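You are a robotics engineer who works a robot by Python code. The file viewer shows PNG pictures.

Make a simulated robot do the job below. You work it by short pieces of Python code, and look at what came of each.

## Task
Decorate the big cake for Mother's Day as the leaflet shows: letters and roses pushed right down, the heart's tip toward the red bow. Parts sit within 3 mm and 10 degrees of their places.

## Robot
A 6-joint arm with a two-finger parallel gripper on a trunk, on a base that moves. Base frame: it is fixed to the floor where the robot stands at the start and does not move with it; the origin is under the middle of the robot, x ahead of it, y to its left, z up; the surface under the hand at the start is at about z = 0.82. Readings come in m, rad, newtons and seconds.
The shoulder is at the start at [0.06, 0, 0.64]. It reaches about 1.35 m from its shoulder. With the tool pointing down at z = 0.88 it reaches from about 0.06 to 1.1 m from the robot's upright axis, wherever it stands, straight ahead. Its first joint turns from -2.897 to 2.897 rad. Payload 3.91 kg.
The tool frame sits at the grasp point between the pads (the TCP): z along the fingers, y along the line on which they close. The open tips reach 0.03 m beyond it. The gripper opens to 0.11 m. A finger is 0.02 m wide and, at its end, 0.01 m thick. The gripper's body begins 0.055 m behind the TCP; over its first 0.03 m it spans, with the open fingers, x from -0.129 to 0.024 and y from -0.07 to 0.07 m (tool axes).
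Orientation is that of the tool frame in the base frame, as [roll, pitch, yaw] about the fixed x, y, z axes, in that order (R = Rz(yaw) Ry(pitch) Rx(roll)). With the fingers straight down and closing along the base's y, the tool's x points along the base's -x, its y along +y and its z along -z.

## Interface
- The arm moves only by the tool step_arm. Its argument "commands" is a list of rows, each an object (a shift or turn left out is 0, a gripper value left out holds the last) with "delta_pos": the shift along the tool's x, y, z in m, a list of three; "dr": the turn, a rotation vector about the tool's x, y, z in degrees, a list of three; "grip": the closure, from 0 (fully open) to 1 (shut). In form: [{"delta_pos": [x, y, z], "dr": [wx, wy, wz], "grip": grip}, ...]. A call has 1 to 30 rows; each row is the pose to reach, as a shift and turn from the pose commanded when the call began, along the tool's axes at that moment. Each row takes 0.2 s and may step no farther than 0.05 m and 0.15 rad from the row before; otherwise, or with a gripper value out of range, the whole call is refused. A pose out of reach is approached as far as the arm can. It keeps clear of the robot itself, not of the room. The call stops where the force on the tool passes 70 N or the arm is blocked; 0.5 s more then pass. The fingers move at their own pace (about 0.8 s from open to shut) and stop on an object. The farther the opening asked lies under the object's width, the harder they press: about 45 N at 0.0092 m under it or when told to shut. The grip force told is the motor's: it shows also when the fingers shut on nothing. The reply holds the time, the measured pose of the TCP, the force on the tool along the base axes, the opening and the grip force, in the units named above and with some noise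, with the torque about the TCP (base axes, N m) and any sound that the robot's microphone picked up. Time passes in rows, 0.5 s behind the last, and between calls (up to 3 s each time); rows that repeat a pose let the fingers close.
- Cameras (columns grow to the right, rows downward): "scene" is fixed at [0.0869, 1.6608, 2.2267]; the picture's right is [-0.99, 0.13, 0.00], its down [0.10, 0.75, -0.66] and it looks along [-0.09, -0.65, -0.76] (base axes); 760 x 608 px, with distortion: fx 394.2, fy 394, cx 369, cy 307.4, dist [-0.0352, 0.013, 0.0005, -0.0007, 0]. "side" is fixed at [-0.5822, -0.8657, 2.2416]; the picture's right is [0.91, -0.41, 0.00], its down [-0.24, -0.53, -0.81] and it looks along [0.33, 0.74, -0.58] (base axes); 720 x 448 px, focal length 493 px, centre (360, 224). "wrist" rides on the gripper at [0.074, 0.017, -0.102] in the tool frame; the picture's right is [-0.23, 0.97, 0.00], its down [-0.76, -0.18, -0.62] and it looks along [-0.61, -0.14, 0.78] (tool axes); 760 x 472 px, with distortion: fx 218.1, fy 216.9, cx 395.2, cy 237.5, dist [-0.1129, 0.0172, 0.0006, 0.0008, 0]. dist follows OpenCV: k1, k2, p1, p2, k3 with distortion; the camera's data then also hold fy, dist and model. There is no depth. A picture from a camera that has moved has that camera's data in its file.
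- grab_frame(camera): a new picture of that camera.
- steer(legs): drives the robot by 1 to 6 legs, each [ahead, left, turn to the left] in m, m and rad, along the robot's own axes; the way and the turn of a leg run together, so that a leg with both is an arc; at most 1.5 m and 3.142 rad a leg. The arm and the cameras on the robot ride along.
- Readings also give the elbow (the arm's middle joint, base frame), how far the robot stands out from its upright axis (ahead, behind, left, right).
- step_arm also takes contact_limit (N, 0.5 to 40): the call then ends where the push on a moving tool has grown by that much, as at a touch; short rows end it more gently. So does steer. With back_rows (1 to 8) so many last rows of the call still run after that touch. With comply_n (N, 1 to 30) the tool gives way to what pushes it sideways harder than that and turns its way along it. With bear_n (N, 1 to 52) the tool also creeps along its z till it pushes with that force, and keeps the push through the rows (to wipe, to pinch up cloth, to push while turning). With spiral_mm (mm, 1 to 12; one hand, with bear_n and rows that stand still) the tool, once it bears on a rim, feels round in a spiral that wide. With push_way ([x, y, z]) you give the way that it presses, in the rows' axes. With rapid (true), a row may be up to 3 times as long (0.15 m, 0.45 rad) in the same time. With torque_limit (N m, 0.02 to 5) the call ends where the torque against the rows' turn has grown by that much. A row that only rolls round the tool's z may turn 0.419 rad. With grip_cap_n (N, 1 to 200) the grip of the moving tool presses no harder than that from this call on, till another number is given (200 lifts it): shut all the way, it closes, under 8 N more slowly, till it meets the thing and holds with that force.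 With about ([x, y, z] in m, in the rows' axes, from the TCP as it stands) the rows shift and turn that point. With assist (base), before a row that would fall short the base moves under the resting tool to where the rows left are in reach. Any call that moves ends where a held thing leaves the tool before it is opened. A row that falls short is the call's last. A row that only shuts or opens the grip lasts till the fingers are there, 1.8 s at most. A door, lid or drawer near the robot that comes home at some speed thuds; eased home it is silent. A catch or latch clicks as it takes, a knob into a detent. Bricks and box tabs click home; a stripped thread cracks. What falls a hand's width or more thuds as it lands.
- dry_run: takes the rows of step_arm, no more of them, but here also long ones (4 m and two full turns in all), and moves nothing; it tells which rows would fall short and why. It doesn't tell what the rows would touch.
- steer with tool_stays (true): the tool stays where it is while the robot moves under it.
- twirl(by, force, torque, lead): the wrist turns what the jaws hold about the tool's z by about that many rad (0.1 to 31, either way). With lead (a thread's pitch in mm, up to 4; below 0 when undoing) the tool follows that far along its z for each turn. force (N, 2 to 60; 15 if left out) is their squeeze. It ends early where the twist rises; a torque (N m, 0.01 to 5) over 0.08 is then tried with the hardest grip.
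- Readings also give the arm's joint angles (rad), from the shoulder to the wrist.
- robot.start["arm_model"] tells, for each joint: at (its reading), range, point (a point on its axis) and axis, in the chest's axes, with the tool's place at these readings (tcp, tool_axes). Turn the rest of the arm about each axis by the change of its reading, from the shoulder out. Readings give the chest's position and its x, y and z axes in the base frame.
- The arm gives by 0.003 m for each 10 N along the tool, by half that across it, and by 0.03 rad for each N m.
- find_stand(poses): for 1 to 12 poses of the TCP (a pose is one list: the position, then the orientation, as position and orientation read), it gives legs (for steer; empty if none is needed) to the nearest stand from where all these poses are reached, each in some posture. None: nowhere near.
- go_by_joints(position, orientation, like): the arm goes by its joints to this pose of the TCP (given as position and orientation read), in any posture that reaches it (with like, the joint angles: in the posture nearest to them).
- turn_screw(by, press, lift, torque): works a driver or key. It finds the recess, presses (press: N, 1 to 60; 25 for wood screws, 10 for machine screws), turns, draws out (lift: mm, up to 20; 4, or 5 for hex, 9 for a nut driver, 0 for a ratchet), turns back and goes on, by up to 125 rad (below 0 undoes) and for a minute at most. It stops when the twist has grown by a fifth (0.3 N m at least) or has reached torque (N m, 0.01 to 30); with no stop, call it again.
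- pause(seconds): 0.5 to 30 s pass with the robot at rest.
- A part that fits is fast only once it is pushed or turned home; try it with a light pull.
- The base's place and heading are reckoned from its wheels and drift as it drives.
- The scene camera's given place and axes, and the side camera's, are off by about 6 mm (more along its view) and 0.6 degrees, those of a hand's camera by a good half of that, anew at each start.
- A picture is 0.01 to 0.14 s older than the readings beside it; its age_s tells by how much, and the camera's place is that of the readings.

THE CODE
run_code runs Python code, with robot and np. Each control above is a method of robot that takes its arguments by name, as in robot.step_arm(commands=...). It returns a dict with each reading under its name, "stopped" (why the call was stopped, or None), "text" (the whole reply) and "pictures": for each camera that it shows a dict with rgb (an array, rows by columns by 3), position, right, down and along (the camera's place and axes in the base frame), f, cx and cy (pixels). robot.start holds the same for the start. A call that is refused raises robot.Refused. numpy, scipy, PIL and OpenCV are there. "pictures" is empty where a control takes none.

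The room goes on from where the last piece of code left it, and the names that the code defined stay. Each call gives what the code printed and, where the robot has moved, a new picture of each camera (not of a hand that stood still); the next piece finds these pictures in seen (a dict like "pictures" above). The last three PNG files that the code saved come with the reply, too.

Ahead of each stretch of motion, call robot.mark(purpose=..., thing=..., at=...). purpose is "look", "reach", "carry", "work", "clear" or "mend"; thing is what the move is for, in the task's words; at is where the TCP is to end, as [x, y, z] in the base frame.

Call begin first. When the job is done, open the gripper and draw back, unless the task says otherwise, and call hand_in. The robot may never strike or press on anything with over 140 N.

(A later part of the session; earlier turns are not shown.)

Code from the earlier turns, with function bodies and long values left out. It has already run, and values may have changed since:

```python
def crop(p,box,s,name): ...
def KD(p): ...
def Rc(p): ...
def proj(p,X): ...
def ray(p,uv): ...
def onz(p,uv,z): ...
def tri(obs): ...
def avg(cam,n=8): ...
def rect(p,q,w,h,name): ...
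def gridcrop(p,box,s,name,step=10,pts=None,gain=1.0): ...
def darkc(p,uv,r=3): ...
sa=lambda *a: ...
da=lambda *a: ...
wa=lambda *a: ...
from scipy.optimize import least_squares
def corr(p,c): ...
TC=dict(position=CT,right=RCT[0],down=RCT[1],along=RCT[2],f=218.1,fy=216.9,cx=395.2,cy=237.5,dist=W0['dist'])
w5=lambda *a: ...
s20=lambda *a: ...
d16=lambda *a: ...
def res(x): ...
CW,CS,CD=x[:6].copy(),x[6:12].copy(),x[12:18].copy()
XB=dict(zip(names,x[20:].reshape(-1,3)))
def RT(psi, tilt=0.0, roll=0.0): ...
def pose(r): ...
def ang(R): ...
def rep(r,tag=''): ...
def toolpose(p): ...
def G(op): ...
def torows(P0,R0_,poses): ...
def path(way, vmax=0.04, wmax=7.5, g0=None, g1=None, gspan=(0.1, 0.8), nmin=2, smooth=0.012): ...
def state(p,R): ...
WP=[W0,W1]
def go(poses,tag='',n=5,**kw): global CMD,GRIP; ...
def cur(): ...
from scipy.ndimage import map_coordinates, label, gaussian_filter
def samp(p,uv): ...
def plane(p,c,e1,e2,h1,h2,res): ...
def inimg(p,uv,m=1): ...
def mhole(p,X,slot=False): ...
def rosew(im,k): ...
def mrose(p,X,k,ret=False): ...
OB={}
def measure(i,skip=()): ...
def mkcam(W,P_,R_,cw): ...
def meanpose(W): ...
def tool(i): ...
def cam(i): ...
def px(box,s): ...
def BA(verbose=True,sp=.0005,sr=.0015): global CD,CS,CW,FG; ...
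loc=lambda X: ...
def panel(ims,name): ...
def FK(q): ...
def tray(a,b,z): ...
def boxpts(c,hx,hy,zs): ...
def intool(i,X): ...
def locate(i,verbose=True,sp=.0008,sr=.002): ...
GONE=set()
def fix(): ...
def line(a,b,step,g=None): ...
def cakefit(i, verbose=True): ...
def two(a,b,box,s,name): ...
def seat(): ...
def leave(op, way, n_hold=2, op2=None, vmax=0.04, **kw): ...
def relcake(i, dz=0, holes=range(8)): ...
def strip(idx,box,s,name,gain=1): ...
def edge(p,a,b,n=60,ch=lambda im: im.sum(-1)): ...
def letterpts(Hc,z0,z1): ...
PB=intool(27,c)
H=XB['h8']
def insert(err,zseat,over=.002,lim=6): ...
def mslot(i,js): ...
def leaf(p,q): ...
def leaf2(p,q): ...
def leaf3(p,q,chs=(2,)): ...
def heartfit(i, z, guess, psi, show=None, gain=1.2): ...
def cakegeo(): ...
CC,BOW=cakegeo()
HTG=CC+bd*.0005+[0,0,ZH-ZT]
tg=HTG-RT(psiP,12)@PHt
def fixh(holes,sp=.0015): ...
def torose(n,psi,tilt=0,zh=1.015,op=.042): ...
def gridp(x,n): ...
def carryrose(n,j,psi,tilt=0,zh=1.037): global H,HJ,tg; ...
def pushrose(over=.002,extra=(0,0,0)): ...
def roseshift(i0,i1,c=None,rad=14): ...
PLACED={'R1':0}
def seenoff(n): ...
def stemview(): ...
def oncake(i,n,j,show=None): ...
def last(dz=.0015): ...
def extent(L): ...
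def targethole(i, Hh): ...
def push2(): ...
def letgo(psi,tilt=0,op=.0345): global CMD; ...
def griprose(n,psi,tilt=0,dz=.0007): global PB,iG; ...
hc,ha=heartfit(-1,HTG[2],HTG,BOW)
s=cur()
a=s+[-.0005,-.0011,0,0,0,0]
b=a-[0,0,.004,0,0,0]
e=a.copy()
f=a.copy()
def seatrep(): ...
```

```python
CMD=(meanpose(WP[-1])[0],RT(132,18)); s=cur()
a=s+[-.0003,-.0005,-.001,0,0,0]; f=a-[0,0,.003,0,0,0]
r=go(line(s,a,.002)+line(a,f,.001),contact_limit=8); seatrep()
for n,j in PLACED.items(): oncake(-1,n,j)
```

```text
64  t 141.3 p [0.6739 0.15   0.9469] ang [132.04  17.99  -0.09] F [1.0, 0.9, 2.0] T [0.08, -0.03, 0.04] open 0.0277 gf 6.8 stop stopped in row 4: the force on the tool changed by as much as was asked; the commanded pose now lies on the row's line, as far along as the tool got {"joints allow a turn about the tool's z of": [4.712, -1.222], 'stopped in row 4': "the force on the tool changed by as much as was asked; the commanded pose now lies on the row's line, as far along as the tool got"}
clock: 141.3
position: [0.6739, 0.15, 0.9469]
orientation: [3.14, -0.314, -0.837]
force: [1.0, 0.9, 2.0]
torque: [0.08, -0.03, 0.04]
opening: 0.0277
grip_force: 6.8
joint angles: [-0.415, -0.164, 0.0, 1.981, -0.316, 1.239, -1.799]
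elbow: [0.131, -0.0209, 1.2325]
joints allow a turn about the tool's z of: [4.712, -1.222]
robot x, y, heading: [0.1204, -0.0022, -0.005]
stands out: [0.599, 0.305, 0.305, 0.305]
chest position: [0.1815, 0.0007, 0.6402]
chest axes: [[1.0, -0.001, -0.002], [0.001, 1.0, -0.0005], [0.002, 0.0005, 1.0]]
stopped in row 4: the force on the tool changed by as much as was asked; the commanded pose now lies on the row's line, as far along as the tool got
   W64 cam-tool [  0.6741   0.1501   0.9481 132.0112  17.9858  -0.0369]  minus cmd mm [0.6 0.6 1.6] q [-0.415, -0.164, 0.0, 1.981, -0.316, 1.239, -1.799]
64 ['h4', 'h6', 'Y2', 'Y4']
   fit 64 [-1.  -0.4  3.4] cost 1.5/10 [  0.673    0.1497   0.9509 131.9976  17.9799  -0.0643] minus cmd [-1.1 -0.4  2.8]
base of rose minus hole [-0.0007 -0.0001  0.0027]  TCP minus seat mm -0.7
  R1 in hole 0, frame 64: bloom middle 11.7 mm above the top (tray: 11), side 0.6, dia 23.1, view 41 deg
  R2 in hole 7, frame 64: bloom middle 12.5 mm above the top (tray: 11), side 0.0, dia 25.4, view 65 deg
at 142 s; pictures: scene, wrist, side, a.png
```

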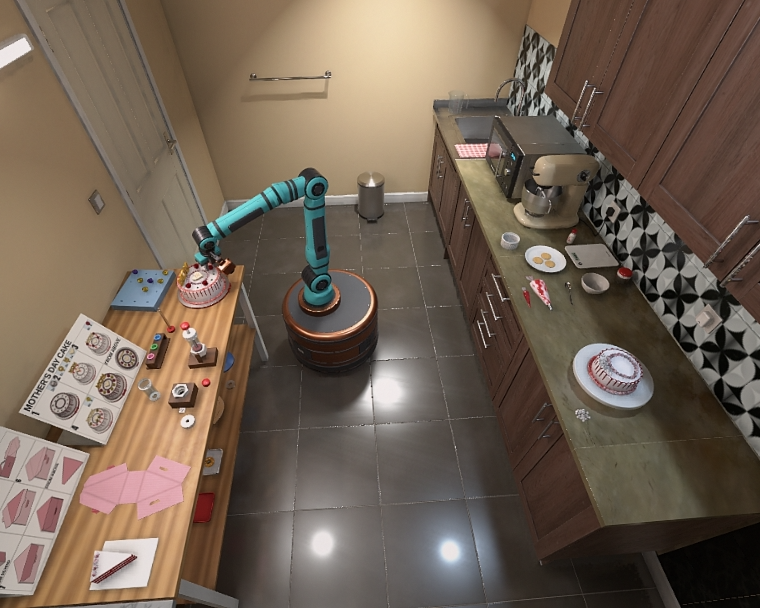

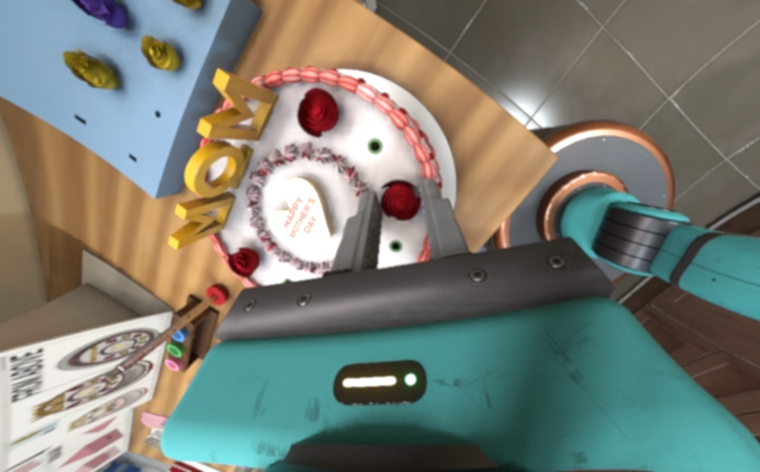

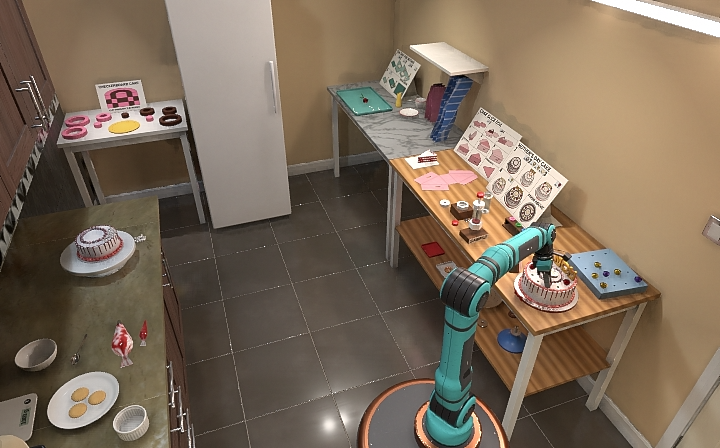

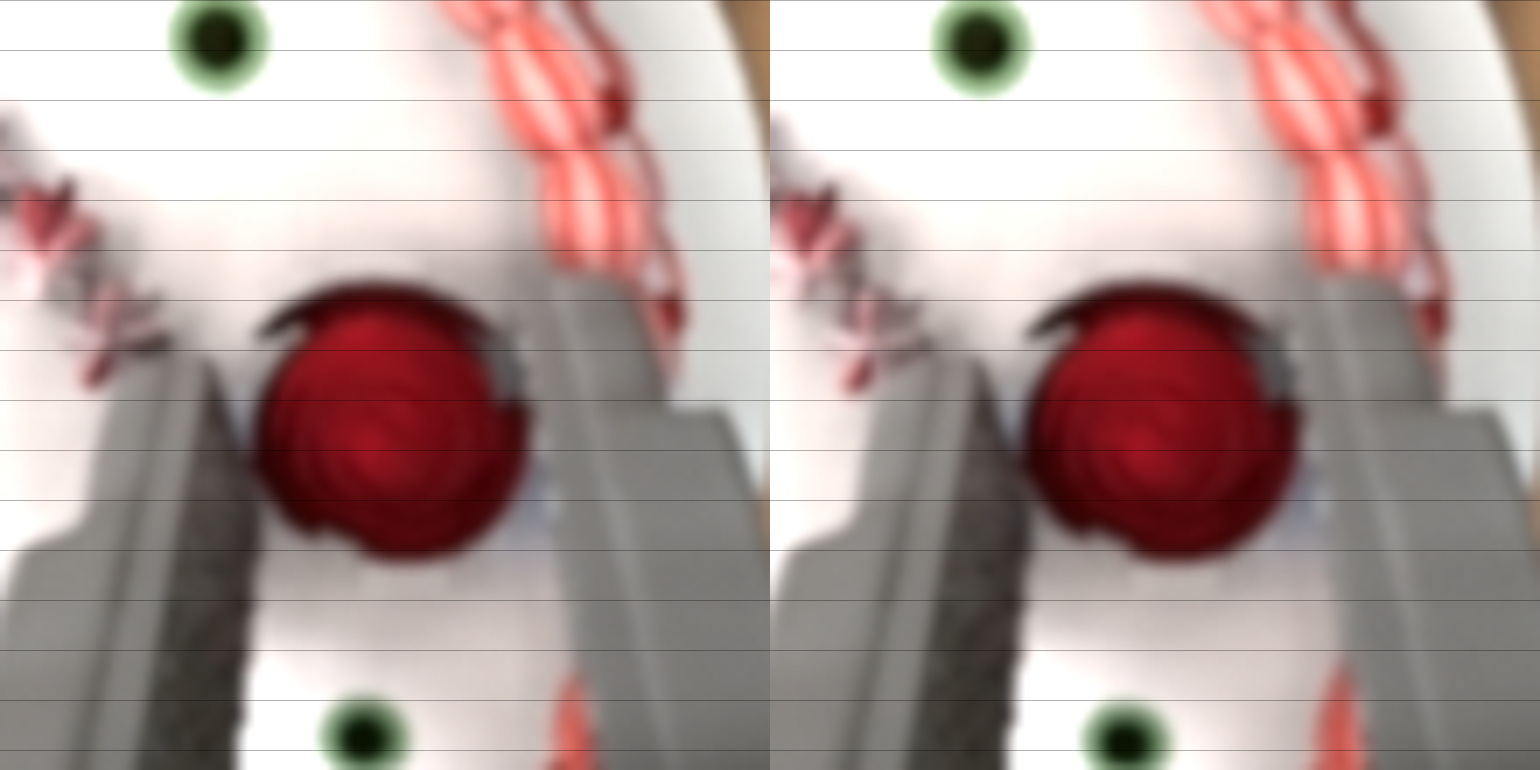

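```python
i0=len(WP)-1; CMD=(meanpose(WP[-1])[0],RT(132,18)); s=cur()
robot.mark(purpose='clear',thing='red rose',at=[s[0],s[1],1.01])
P_=CMD[0]+[.0002,.0002,.0038]
r=go([(P_,CMD[1],1.0),(P_,CMD[1],G(.0335)),(P_,CMD[1],G(.0335))]); seatrep(); i=len(WP)-1
dm=(tool(i)[0]-tool(i0)[0])@tool(i)[1]; t=corr(TC,CW); Rv=tool(i)[1].T; c_=PB+Rv@[0,0,.013]
print('shift seen',roseshift(i0,i),'if it stayed',proj(t,c_-dm)-proj(t,c_),'if it sank 2.7',proj(t,c_-dm+Rv@[0,0,-.0027])-proj(t,c_))
def scalefit(i0,i1,c,rad=22):
    yy,xx=np.mgrid[-rad:rad+1,-rad:rad+1]*1.0; m=(xx**2+yy**2<=rad**2)&(np.abs(xx)<13); d0=np.stack([xx[m],yy[m]],-1)
    def f(i,x):
        g=WP[i]['rgb'][...,0]; g=gaussian_filter(g,.7)-gaussian_filter(g,2.5); uv=c+d0*(1+x[2]/100)+x[:2]
        v=map_coordinates(g,[uv[:,1],uv[:,0]],order=3); v=v-v.mean(); return v/np.linalg.norm(v)
    a=f(i0,np.zeros(3)); s_=least_squares(lambda d:f(i1,d)-a,[.01,.01,.01]); return np.round(s_.x,2),round(1-s_.cost,3)
print('shift and scale %',scalefit(i0,i,proj(t,c_)),scalefit(i0-1,i0,proj(t,c_)),dm)
```

```text
65  t 142.4 p [0.6745 0.1497 0.9493] ang [132.1   17.99  -0.09] F [1.4, 0.9, 0.2] T [-0.01, 0.01, 0.03] open 0.0337 gf 0.1 stop None {'mean force': [0.29, -0.14, 0.4], "joints allow a turn about the tool's z of": [4.712, -1.222]}
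   W65 cam-tool [  0.6738   0.1503   0.9501 131.9258  17.9472  -0.0444]  minus cmd mm [-0.4  0.1 -1.2] q [-0.415, -0.166, 0.0, 1.976, -0.316, 1.246, -1.801]
65 ['h4', 'h6', 'Y2', 'Y4']
   fit 65 [-1.2  0.2  2.2] cost 0.8/10 [  0.6729   0.1502   0.9519 131.989   17.9607  -0.0681] minus cmd [-1.3 -0.   0.6]
base of rose minus hole [-0.0009  0.0004  0.0036]  TCP minus seat mm 1.5
shift seen (array([-0.49, -2.75]), np.float64(0.77)) if it stayed [ 0.325  -1.0929] if it sank 2.7 [ 0.5499 -1.8837]
shift and scale % (array([-0.44, -2.69, -0.24]), np.float64(0.964)) (array([-0.01,  0.  ,  0.  ]), np.float64(0.999)) [-0.0002 -0.0003 -0.0011]
at 142 s; pictures: scene, wrist, side, a.png
```

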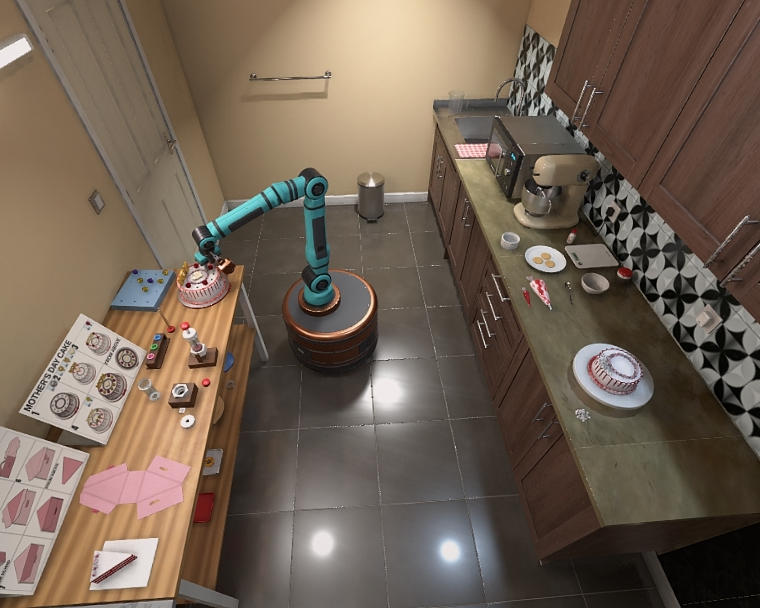

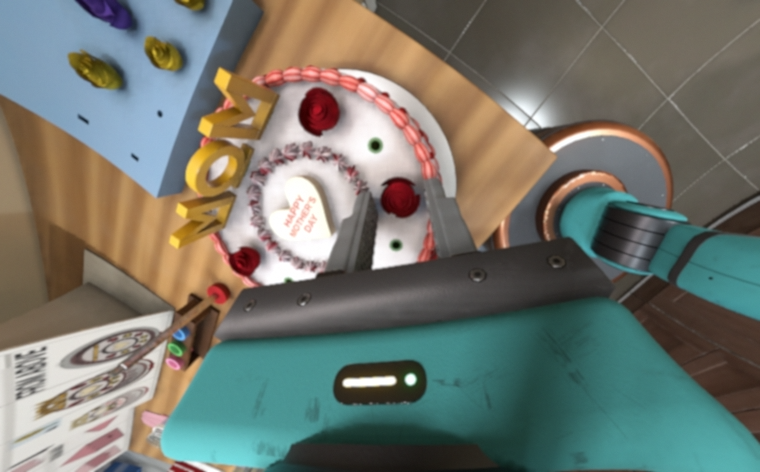

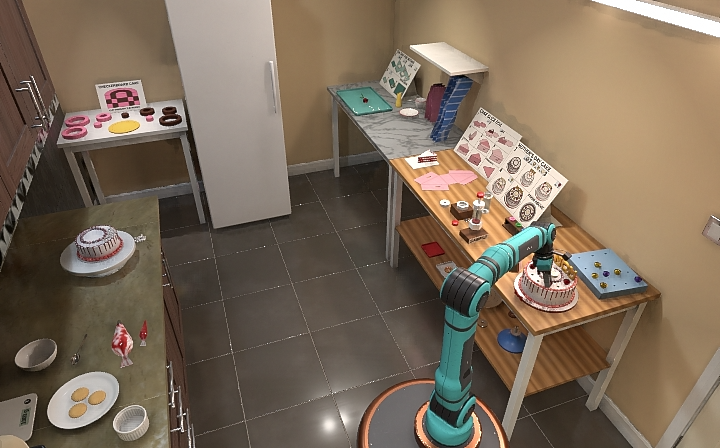

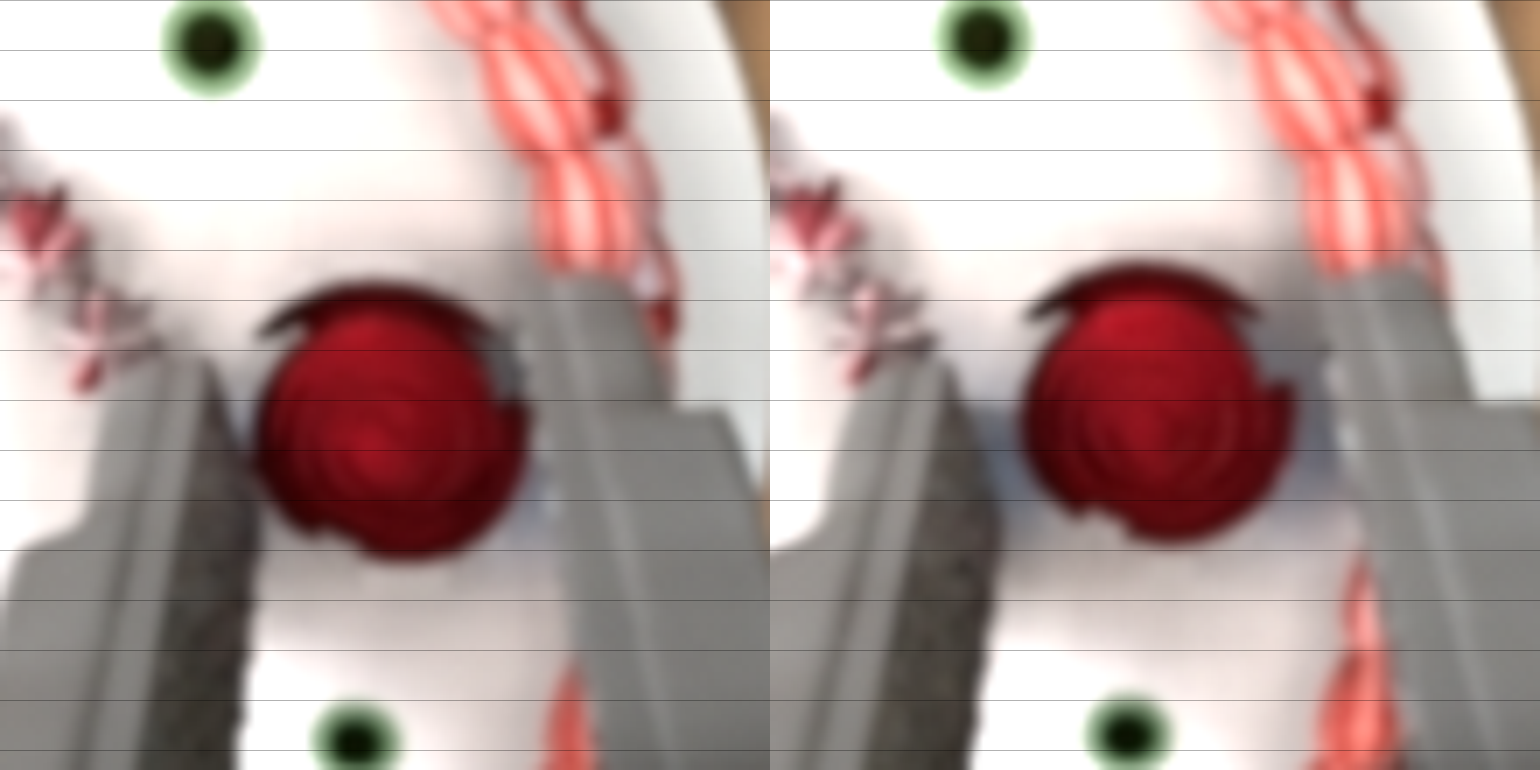

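```python
PLACED['R4']=5
g=torose('Y3',99)
r=griprose('Y3',99,dz=.002)
assert .022<r['opening']<.031 and r['grip_force']>5
carryrose('Y3',4,99); stemview(); Hs_=targethole(-1,H)
for n,j in PLACED.items(): oncake(-1,n,j)
hc,ha=heartfit(-1,HTG[2],HTG,BOW); print(hc-CC)
```

```text
16 [array([ 0.   , -0.   ,  0.011]), array([ 0.    , -0.    ,  0.0358]), array([ 0.0084, -0.0006,  0.0618])] over letters [np.float64(1.015), np.float64(1.015)]
wall gap 0.039 wrist gap 0.064 box low z 0.975 near letters 1.037536838850826
66  t 146.1 p [1.0441 0.1216 0.9225] ang [98.81 -0.06 -0.09] F [-0.1, 0.7, -0.8] T [0.0, -0.03, -0.01] open 0.0424 gf 0.0 stop None {"joints allow a turn about the tool's z of": [4.538, -1.396]}
   W66 cam-tool [ 1.0437  0.1197  0.9229 98.8102 -0.0358  0.0944]  minus cmd mm [-0.7 -2.4  0.4] q [-0.14, 0.485, 0.0, 1.187, 0.0, 1.464, -1.587]
66 ['P2', 'Y3']
   fit 66 [-0.4 -1.5 -0.1] cost 3.6/10 [ 1.0435  0.1191  0.9226 98.7448 -0.0382 -0.0145] minus cmd [-0.9 -3.   0.1]
rose seen off by px 0.611762473768758 (np.float64(0.025540283544994536), np.float64(1.0))
67  t 147.9 p [1.0443 0.1225 0.8977] ang [98.98  0.    0.03] F [-0.4, -0.5, -0.8] T [0.02, 0.0, 0.01] open 0.0424 gf 0.0 stop None {"joints allow a turn about the tool's z of": [4.538, -1.396]}
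   W67 cam-tool [ 1.0451  0.1223  0.8981 98.7049 -0.0031 -0.0286]  minus cmd mm [-0.4 -1.8  2.7] q [-0.143, 0.49, 0.0, 1.227, 0.0, 1.419, -1.583]
67 ['P2']
   fit 67 [-0.1 -0.1  0.2] cost 5.8/10 [ 1.0446  0.1223  0.8981 98.7379 -0.025  -0.0077] minus cmd [-0.9 -1.8  2.7]
stem in tool [ 0.0003 -0.0002  0.0426] (array([400.6124, 194.7793]), np.float64(0.02612776519921298), np.float64(0.8284263959390863))
68  t 149.4 p [1.0447 0.1223 0.8973] ang [98.93  0.23  0.44] F [-0.1, 0.1, 0.9] T [-0.03, 0.03, -0.02] open 0.0273 gf 10.5 stop None {'mean force': [0.3, 0.19, 0.33], "joints allow a turn about the tool's z of": [4.538, -1.396]}
   W68 cam-tool [ 1.0449  0.122   0.8974 98.7165  0.2127  0.3038]  minus cmd mm [-0.6 -2.1  2. ] q [-0.143, 0.489, 0.0, 1.229, -0.003, 1.414, -1.583]
68 ['P2']
   fit 68 [-0.6 -0.4 -0.2] cost 0.5/8 [ 1.0443  0.1217  0.8972 98.8024  0.2194  0.3609] minus cmd [-1.3 -2.4  1.7]
stem in tool [-0.0004 -0.0004  0.0417] shift (array([-0.29,  0.79]), np.float64(0.81))
20 [array([0.    , 0.    , 0.0092]), array([-0.  ,  0.  ,  0.03]), array([-0.0027,  0.0004,  0.057 ])] over letters [array([0.835, 0.155, 1.037]), array([0.807, 0.159, 1.037]), array([0.778, 0.163, 1.037])]
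wall gap 0.038 wrist gap 0.063 box low z 0.960 near letters 1.06743713135562
69  t 153.8 p [0.6628 0.179  0.9918] ang [98.93  0.29  0.44] F [-0.2, 0.6, -1.6] T [0.0, 0.02, -0.01] open 0.0273 gf 10.9 stop None {"joints allow a turn about the tool's z of": [4.363, -1.571]}
   W69 cam-tool [ 0.6623  0.1785  0.9926 98.7869  0.2166  0.2497]  minus cmd mm [ 0.  -1.3  2.5] q [-0.361, -0.14, 0.0, 1.859, -0.005, 1.417, -1.365]
69 ['h6', 'Y1', 'Y2', 'P1', 'Y4']
   fit 69 [-1.1 -0.4  0.7] cost 5.8/16 [ 0.6614  0.1784  0.9929 98.8641  0.3063  0.4496] minus cmd [-0.9 -1.4  2.8]
   res {'h6': [0.1, -0.0], 'Y1': [-0.3, 0.5], 'Y2': [-0.6, 0.3], 'P1': [0.3, 0.0], 'Y4': [-0.1, -0.5]}
base of rose minus hole [-0.0005 -0.0016  0.0398]
shift in hand (array([1.03, 0.15]), np.float64(0.59))
   target hole seen off by mm [-0.3  0.2] radius 4.9
  R1 in hole 0, frame 69: bloom middle 12.9 mm above the top (tray: 11), side 0.5, dia 22.3, view 42 deg
  R2 in hole 7, frame 69: bloom middle 12.4 mm above the top (tray: 11), side 0.0, dia 25.3, view 61 deg
  R3 in hole 2, frame 69: bloom middle 12.8 mm above the top (tray: 11), side 8.6, dia 14.1, view 49 deg
  R4 in hole 5, frame 69: bloom middle 9.8 mm above the top (tray: 11), side 0.7, dia 25.3, view 76 deg
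   heart centre [0.7333 0.1925] tip heading 173.3 match 0.83
[-0.0003  0.0012  0.0109]
at 154 s; pictures: scene, wrist, side, a.png, b.png, c.png
```

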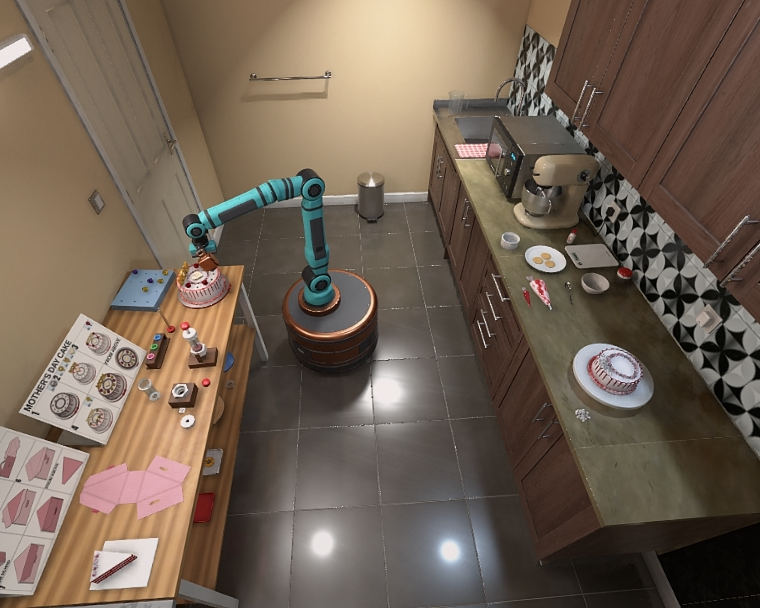

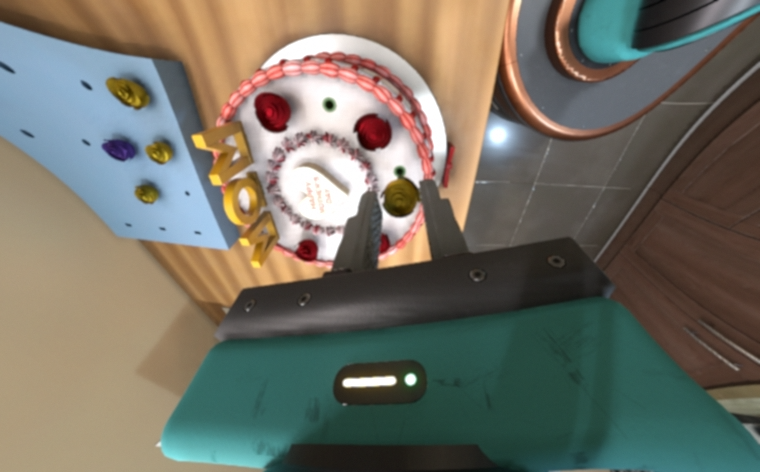

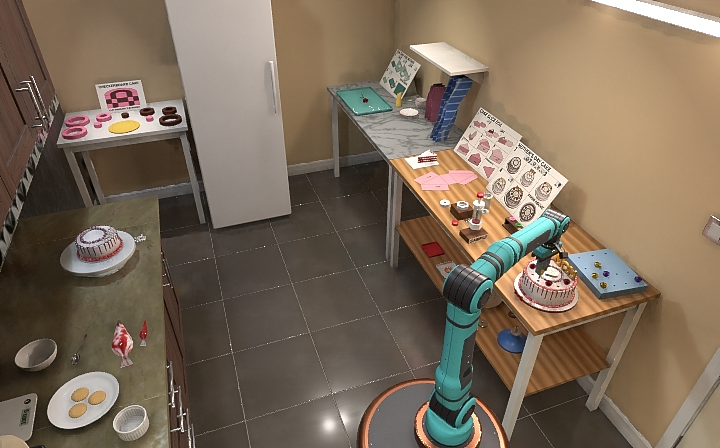

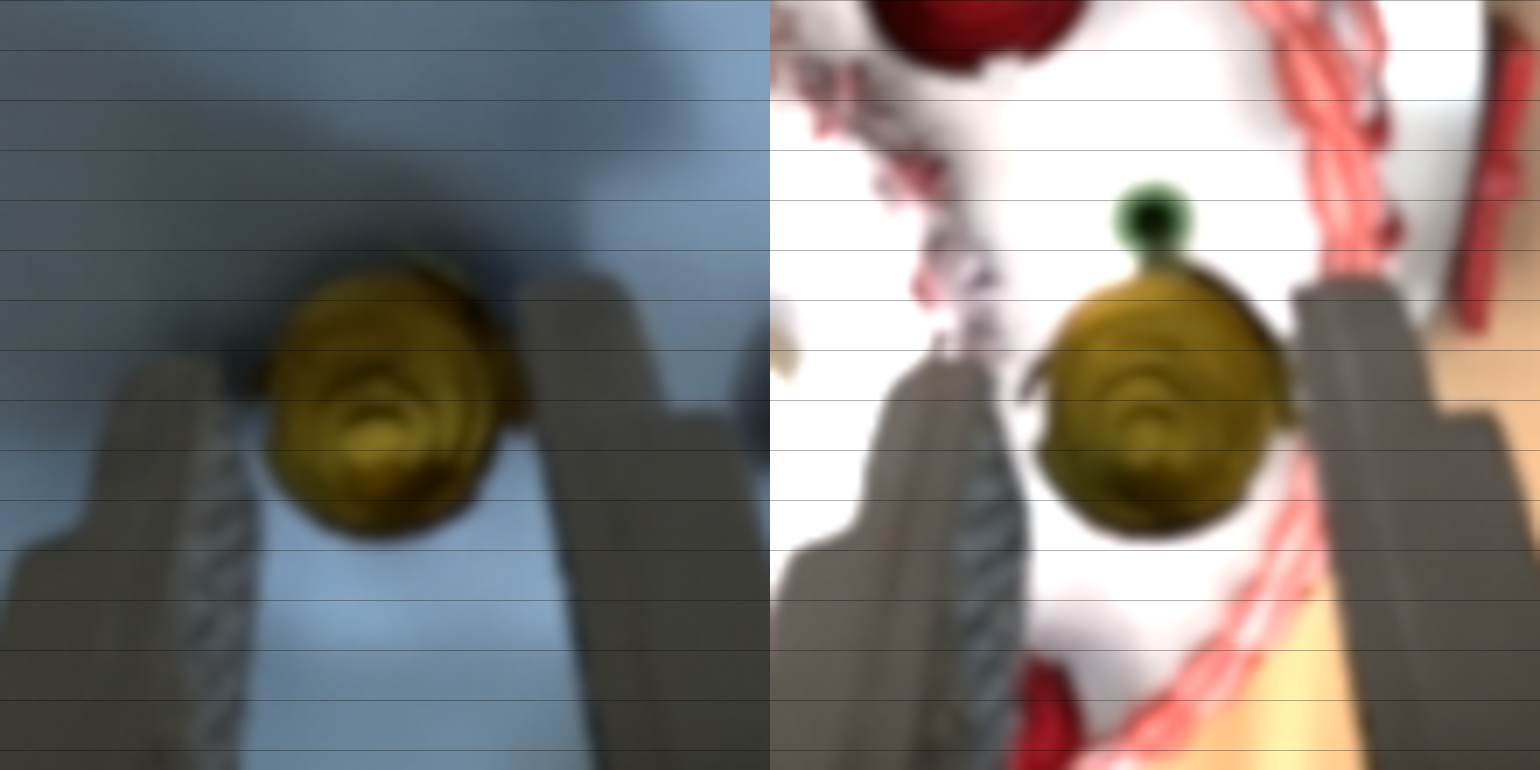

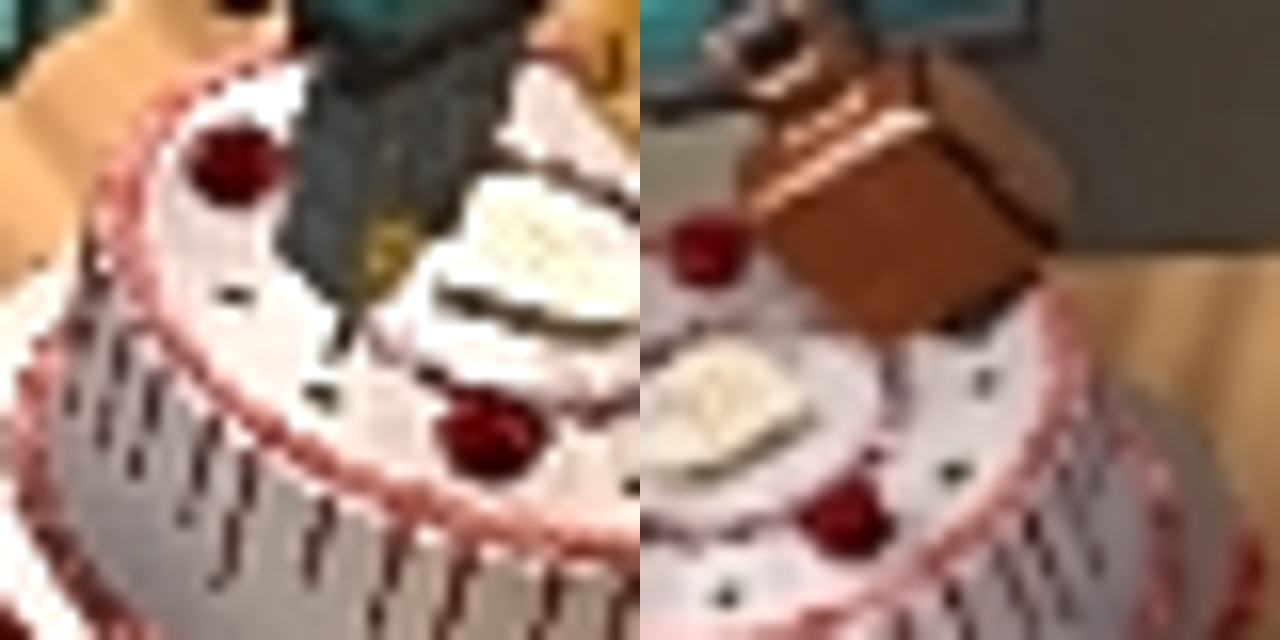

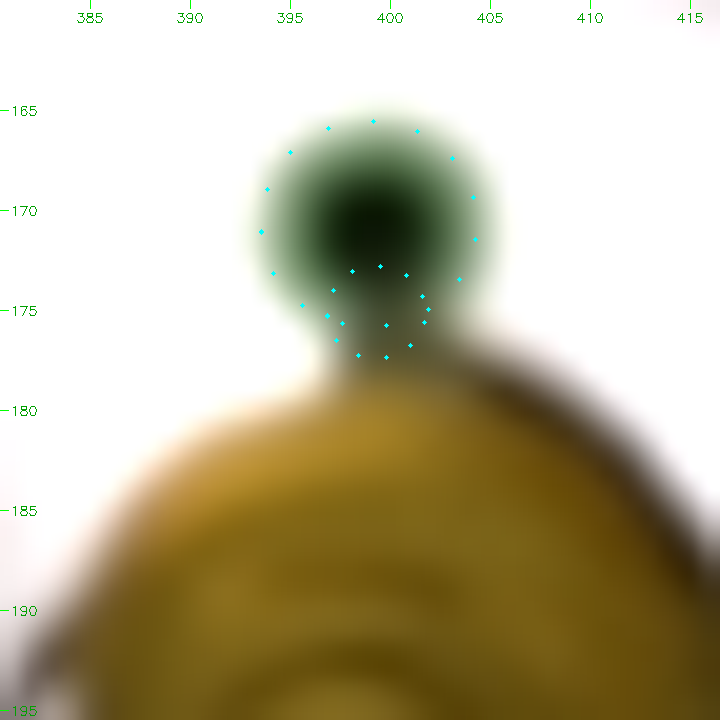

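```python
r=push2()
```

```text
70  t 156.7 p [0.6625 0.1817 0.952 ] ang [98.93  0.11 -0.03] F [0.1, 0.1, 0.1] T [0.0, -0.02, 0.0] open 0.0273 gf 10.2 stop stopped in row 12: the force on the tool changed by as much as was asked; the commanded pose now lies on the row's line, as far along as the tool got {"joints allow a turn about the tool's z of": [4.363, -1.571], 'stopped in row 12': "the force on the tool changed by as much as was asked; the commanded pose now lies on the row's line, as far along as the tool got"}
clock: 156.7
position: [0.6625, 0.1817, 0.952]
orientation: [3.141, -0.002, -1.415]
force: [0.1, 0.1, 0.1]
torque: [0.0, -0.02, 0.0]
opening: 0.0273
grip_force: 10.2
joint angles: [-0.363, -0.131, 0.0, 1.922, -0.003, 1.349, -1.363]
elbow: [0.1543, -0.0126, 1.2344]
joints allow a turn about the tool's z of: [4.363, -1.571]
robot x, y, heading: [0.1204, -0.0022, -0.005]
stands out: [0.601, 0.305, 0.312, 0.305]
chest position: [0.1812, 0.0005, 0.639]
chest axes: [[1.0, -0.001, -0.0023], [0.001, 1.0, -0.0005], [0.0023, 0.0005, 1.0]]
stopped in row 12: the force on the tool changed by as much as was asked; the commanded pose now lies on the row's line, as far along as the tool got
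   W70 cam-tool [ 0.6629  0.1813  0.9526 98.8134  0.1742  0.1057]  minus cmd mm [ 0.4 -0.2  5.2] q [-0.363, -0.131, 0.0, 1.922, -0.003, 1.349, -1.363]
70 ['h3', 'h6', 'P1', 'Y4']
   fit 70 [-0.9 -1.   0.8] cost 0.3/10 [ 0.6618  0.1805  0.9531 98.8486  0.1376  0.0319] minus cmd [-1.1 -0.8  0.5]
base of rose minus hole [-0.0004  0.0007  0.0001]  TCP minus seat mm -0.8
at 157 s; pictures: scene, wrist, side, a.png
```

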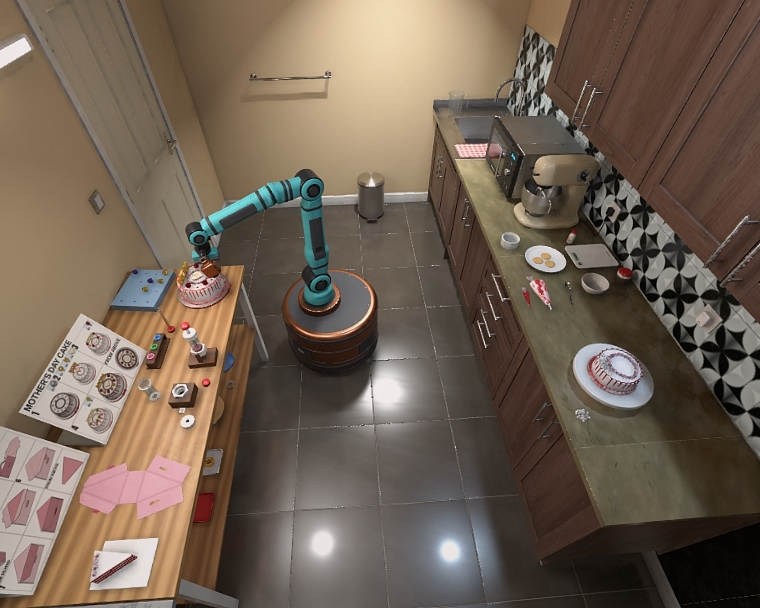

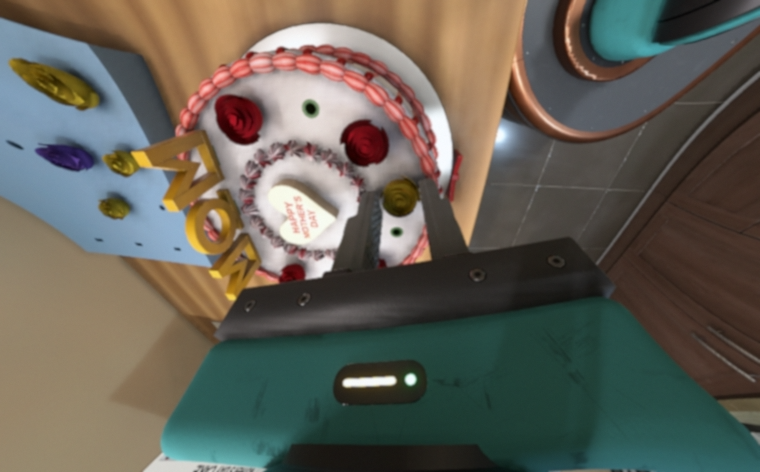

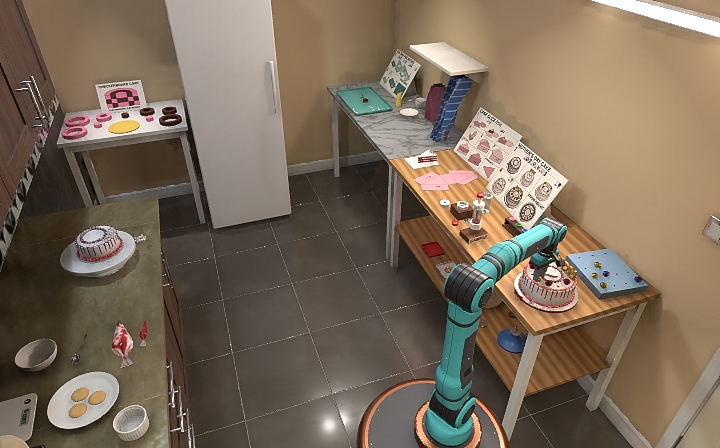

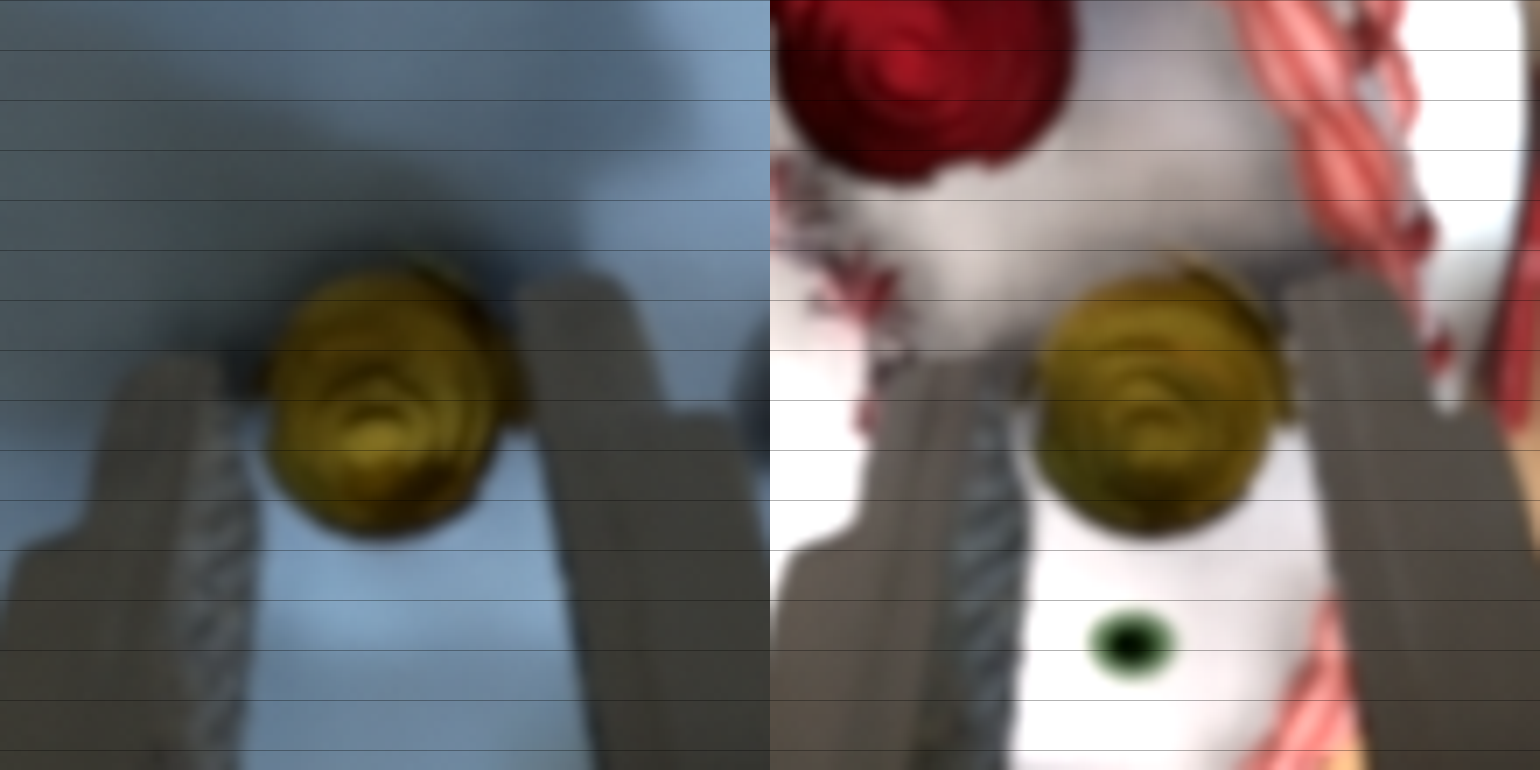

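```python
for n,j in PLACED.items(): oncake(-1,n,j)
letgo(99); PLACED['Y3']=4
print({k:np.round(XB[k],4) for k in ['Y1','Y2','Y4','P1','P2','h1','h3','h6']})
g=torose('Y4',68)
```

```text
R1 in hole 0, frame 70: bloom middle 9.0 mm above the top (tray: 11), side 2.1, dia 20.1, view 36 deg
  R2 in hole 7, frame 70: bloom middle 12.0 mm above the top (tray: 11), side 0.0, dia 25.8, view 54 deg
  R3 in hole 2, frame 70: bloom middle 4.8 mm above the top (tray: 11), side 8.4, dia 8.1, view 44 deg
  R4 in hole 5, frame 70: bloom middle 11.3 mm above the top (tray: 11), side 1.0, dia 26.0, view 73 deg
71  t 157.2 p [0.6622 0.1815 0.9522] ang [98.93  0.23 -0.03] F [-0.5, 0.2, -0.9] T [0.01, -0.03, -0.02] open 0.0343 gf 0.1 stop None {'mean force': [0.61, 0.09, 0.37], "joints allow a turn about the tool's z of": [4.363, -1.571]}
   W71 cam-tool [ 0.6618  0.1817  0.9525 98.8135  0.0847  0.0419]  minus cmd mm [-0.9  0.2  0.2] q [-0.365, -0.129, 0.0, 1.922, -0.003, 1.349, -1.361]
71 ['h3', 'h6', 'P1', 'Y4']
   fit 71 [-0.2 -0.5  0.2] cost 0.0/10 [ 0.6618  0.1811  0.9525 98.8617  0.1549  0.0026] minus cmd [-0.9 -0.4  0.2]
tool moved [-0.6  -0.08  0.59] rose px shift (array([-0.48, -1.32]), np.float64(0.81))
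{'Y1': array([0.9284, 0.0854, 0.8665]), 'Y2': array([0.9408, 0.1435, 0.8666]), 'Y4': array([1.004 , 0.1907, 0.8667]), 'P1': array([0.9918, 0.1333, 0.8667]), 'P2': array([1.085 , 0.0531, 0.8665]), 'h1': array([0.7275, 0.2633, 0.9109]), 'h3': array([0.6667, 0.2186, 0.9109]), 'h6': array([0.7111, 0.1225, 0.9109])}
15 [array([0.    , 0.    , 0.0112]), array([0.    , 0.    , 0.0363]), array([0.01  , 0.0003, 0.0613])] over letters [np.float64(1.015), np.float64(1.015)]
wall gap 0.084 wrist gap 0.109 box low z 0.978 near letters None
72  t 160.8 p [1.0055 0.1912 0.9227] ang [67.99  0.06  0.15] F [0.0, 0.9, -0.6] T [0.01, 0.02, 0.01] open 0.0404 gf 0.0 stop None {"joints allow a turn about the tool's z of": [3.84, -1.92]}
   W72 cam-tool [ 1.0043  0.1908  0.9236 67.9129 -0.0037  0.1495]  minus cmd mm [0.3 0.2 1.1] q [-0.23, 0.435, 0.0, 1.265, -0.002, 1.435, -0.956]
72 ['Y2', 'P1', 'Y4']
   fit 72 [-1.5 -0.5 -0.4] cost 3.4/12 [ 1.0034  0.1905  0.9228 67.8893  0.0381  0.1301] minus cmd [-0.6 -0.1  0.3]
at 161 s; pictures: scene, wrist, side
```

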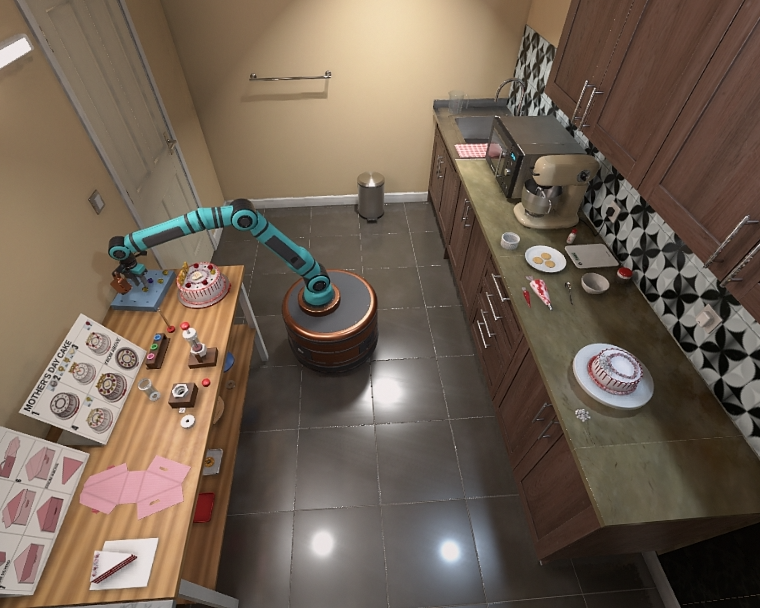

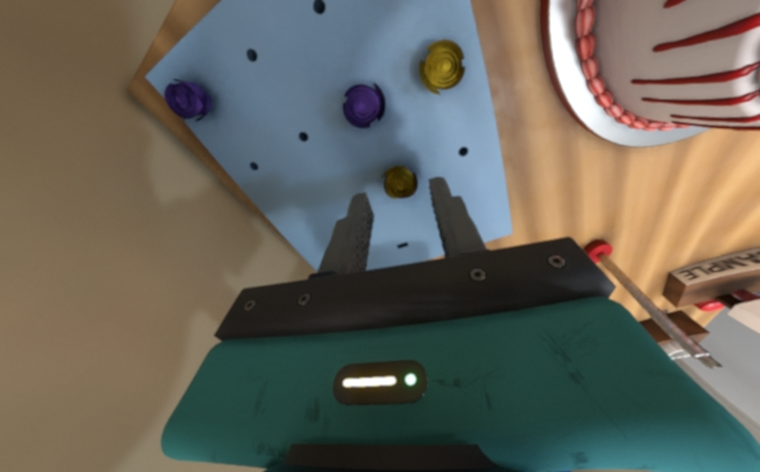

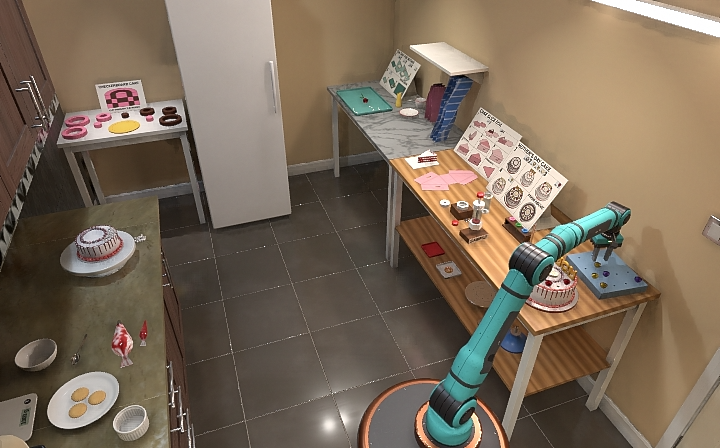

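```python
r=griprose('Y4',68,dz=.002); assert .022<r['opening']<.031 and r['grip_force']>5
carryrose('Y4',3,68); stemview(); Hs_=targethole(-1,H)
```

```text
rose seen off by px 0.35100903255503707 (np.float64(0.025283751909489827), np.float64(1.0))
73  t 162.5 p [1.0057 0.1909 0.8964] ang [67.99  0.06  0.15] F [0.6, -0.2, -1.0] T [-0.01, 0.0, -0.04] open 0.0404 gf 0.0 stop None {"joints allow a turn about the tool's z of": [3.84, -1.92]}
   W73 cam-tool [ 1.0048  0.1894  0.8961 67.9145  0.0982  0.1084]  minus cmd mm [-0.1 -1.8  0.8] q [-0.23, 0.44, 0.0, 1.307, -0.002, 1.389, -0.956]
73 ['Y2', 'P1', 'Y4']
   fit 73 [-1.5  0.2  0.4] cost 4.3/12 [ 1.0037  0.1903  0.8966 67.8915  0.0726  0.114 ] minus cmd [-1.2 -0.9  1.3]
stem in tool [-0.0011 -0.0004  0.0411] (array([399.5891, 197.3821]), np.float64(0.02554427141035493), np.float64(1.0))
74  t 163.9 p [1.0049 0.1921 0.8955] ang [67.99  0.29 -0.03] F [0.0, -0.2, 0.8] T [-0.03, -0.01, -0.04] open 0.0278 gf 10.4 stop None {'mean force': [0.0, -0.22, -0.08], "joints allow a turn about the tool's z of": [3.84, -1.92]}
   W74 cam-tool [ 1.0039  0.1908  0.8967 67.9227  0.2965  0.0237]  minus cmd mm [-1.1 -0.3  1.4] q [-0.23, 0.442, 0.0, 1.304, -0.005, 1.395, -0.956]
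74 ['Y2', 'P1']
   fit 74 [-0.4 -0.6 -0.2] cost 2.1/10 [ 1.004   0.1908  0.8959 67.9181  0.2939 -0.0076] minus cmd [-1.  -0.3  0.6]
stem in tool [-0.0007 -0.0005  0.0404] shift (array([-0.31,  0.61]), np.float64(0.81))
18 [array([-0.    ,  0.    ,  0.0095]), array([-0.   ,  0.   ,  0.031]), array([-0.0035,  0.0003,  0.0588])] over letters [array([0.817, 0.206, 1.037]), array([0.788, 0.208, 1.037])]
wall gap 0.083 wrist gap 0.108 box low z 0.960 near letters None
75  t 168.3 p [0.6663 0.2185 0.9899] ang [67.99  0.29 -0.03] F [-0.1, 0.3, -0.6] T [-0.03, -0.01, 0.03] open 0.0278 gf 10.2 stop None {"joints allow a turn about the tool's z of": [3.665, -2.094]}
   W75 cam-tool [ 0.6651  0.2179  0.9898 67.8832  0.2064  0.0631]  minus cmd mm [-1.3  0.1  1.1] q [-0.426, -0.106, 0.0, 1.831, -0.003, 1.419, -0.759]
75 ['h6']
   fit 75 [-1.  -0.8 -0.2] cost 1.3/8 [ 0.6647  0.2174  0.9896 67.8939  0.2682 -0.0066] minus cmd [-1.7 -0.4  0.9]
   res {'h6': [0.0, -0.0]}
base of rose minus hole [-0.0017 -0.0006  0.0379]
shift in hand (array([-0.13,  0.92]), np.float64(0.5))
   target hole seen off by mm [ 0.3 -0.1] radius 4.8
at 168 s; pictures: scene, wrist, side, a.png, b.png, c.png
```

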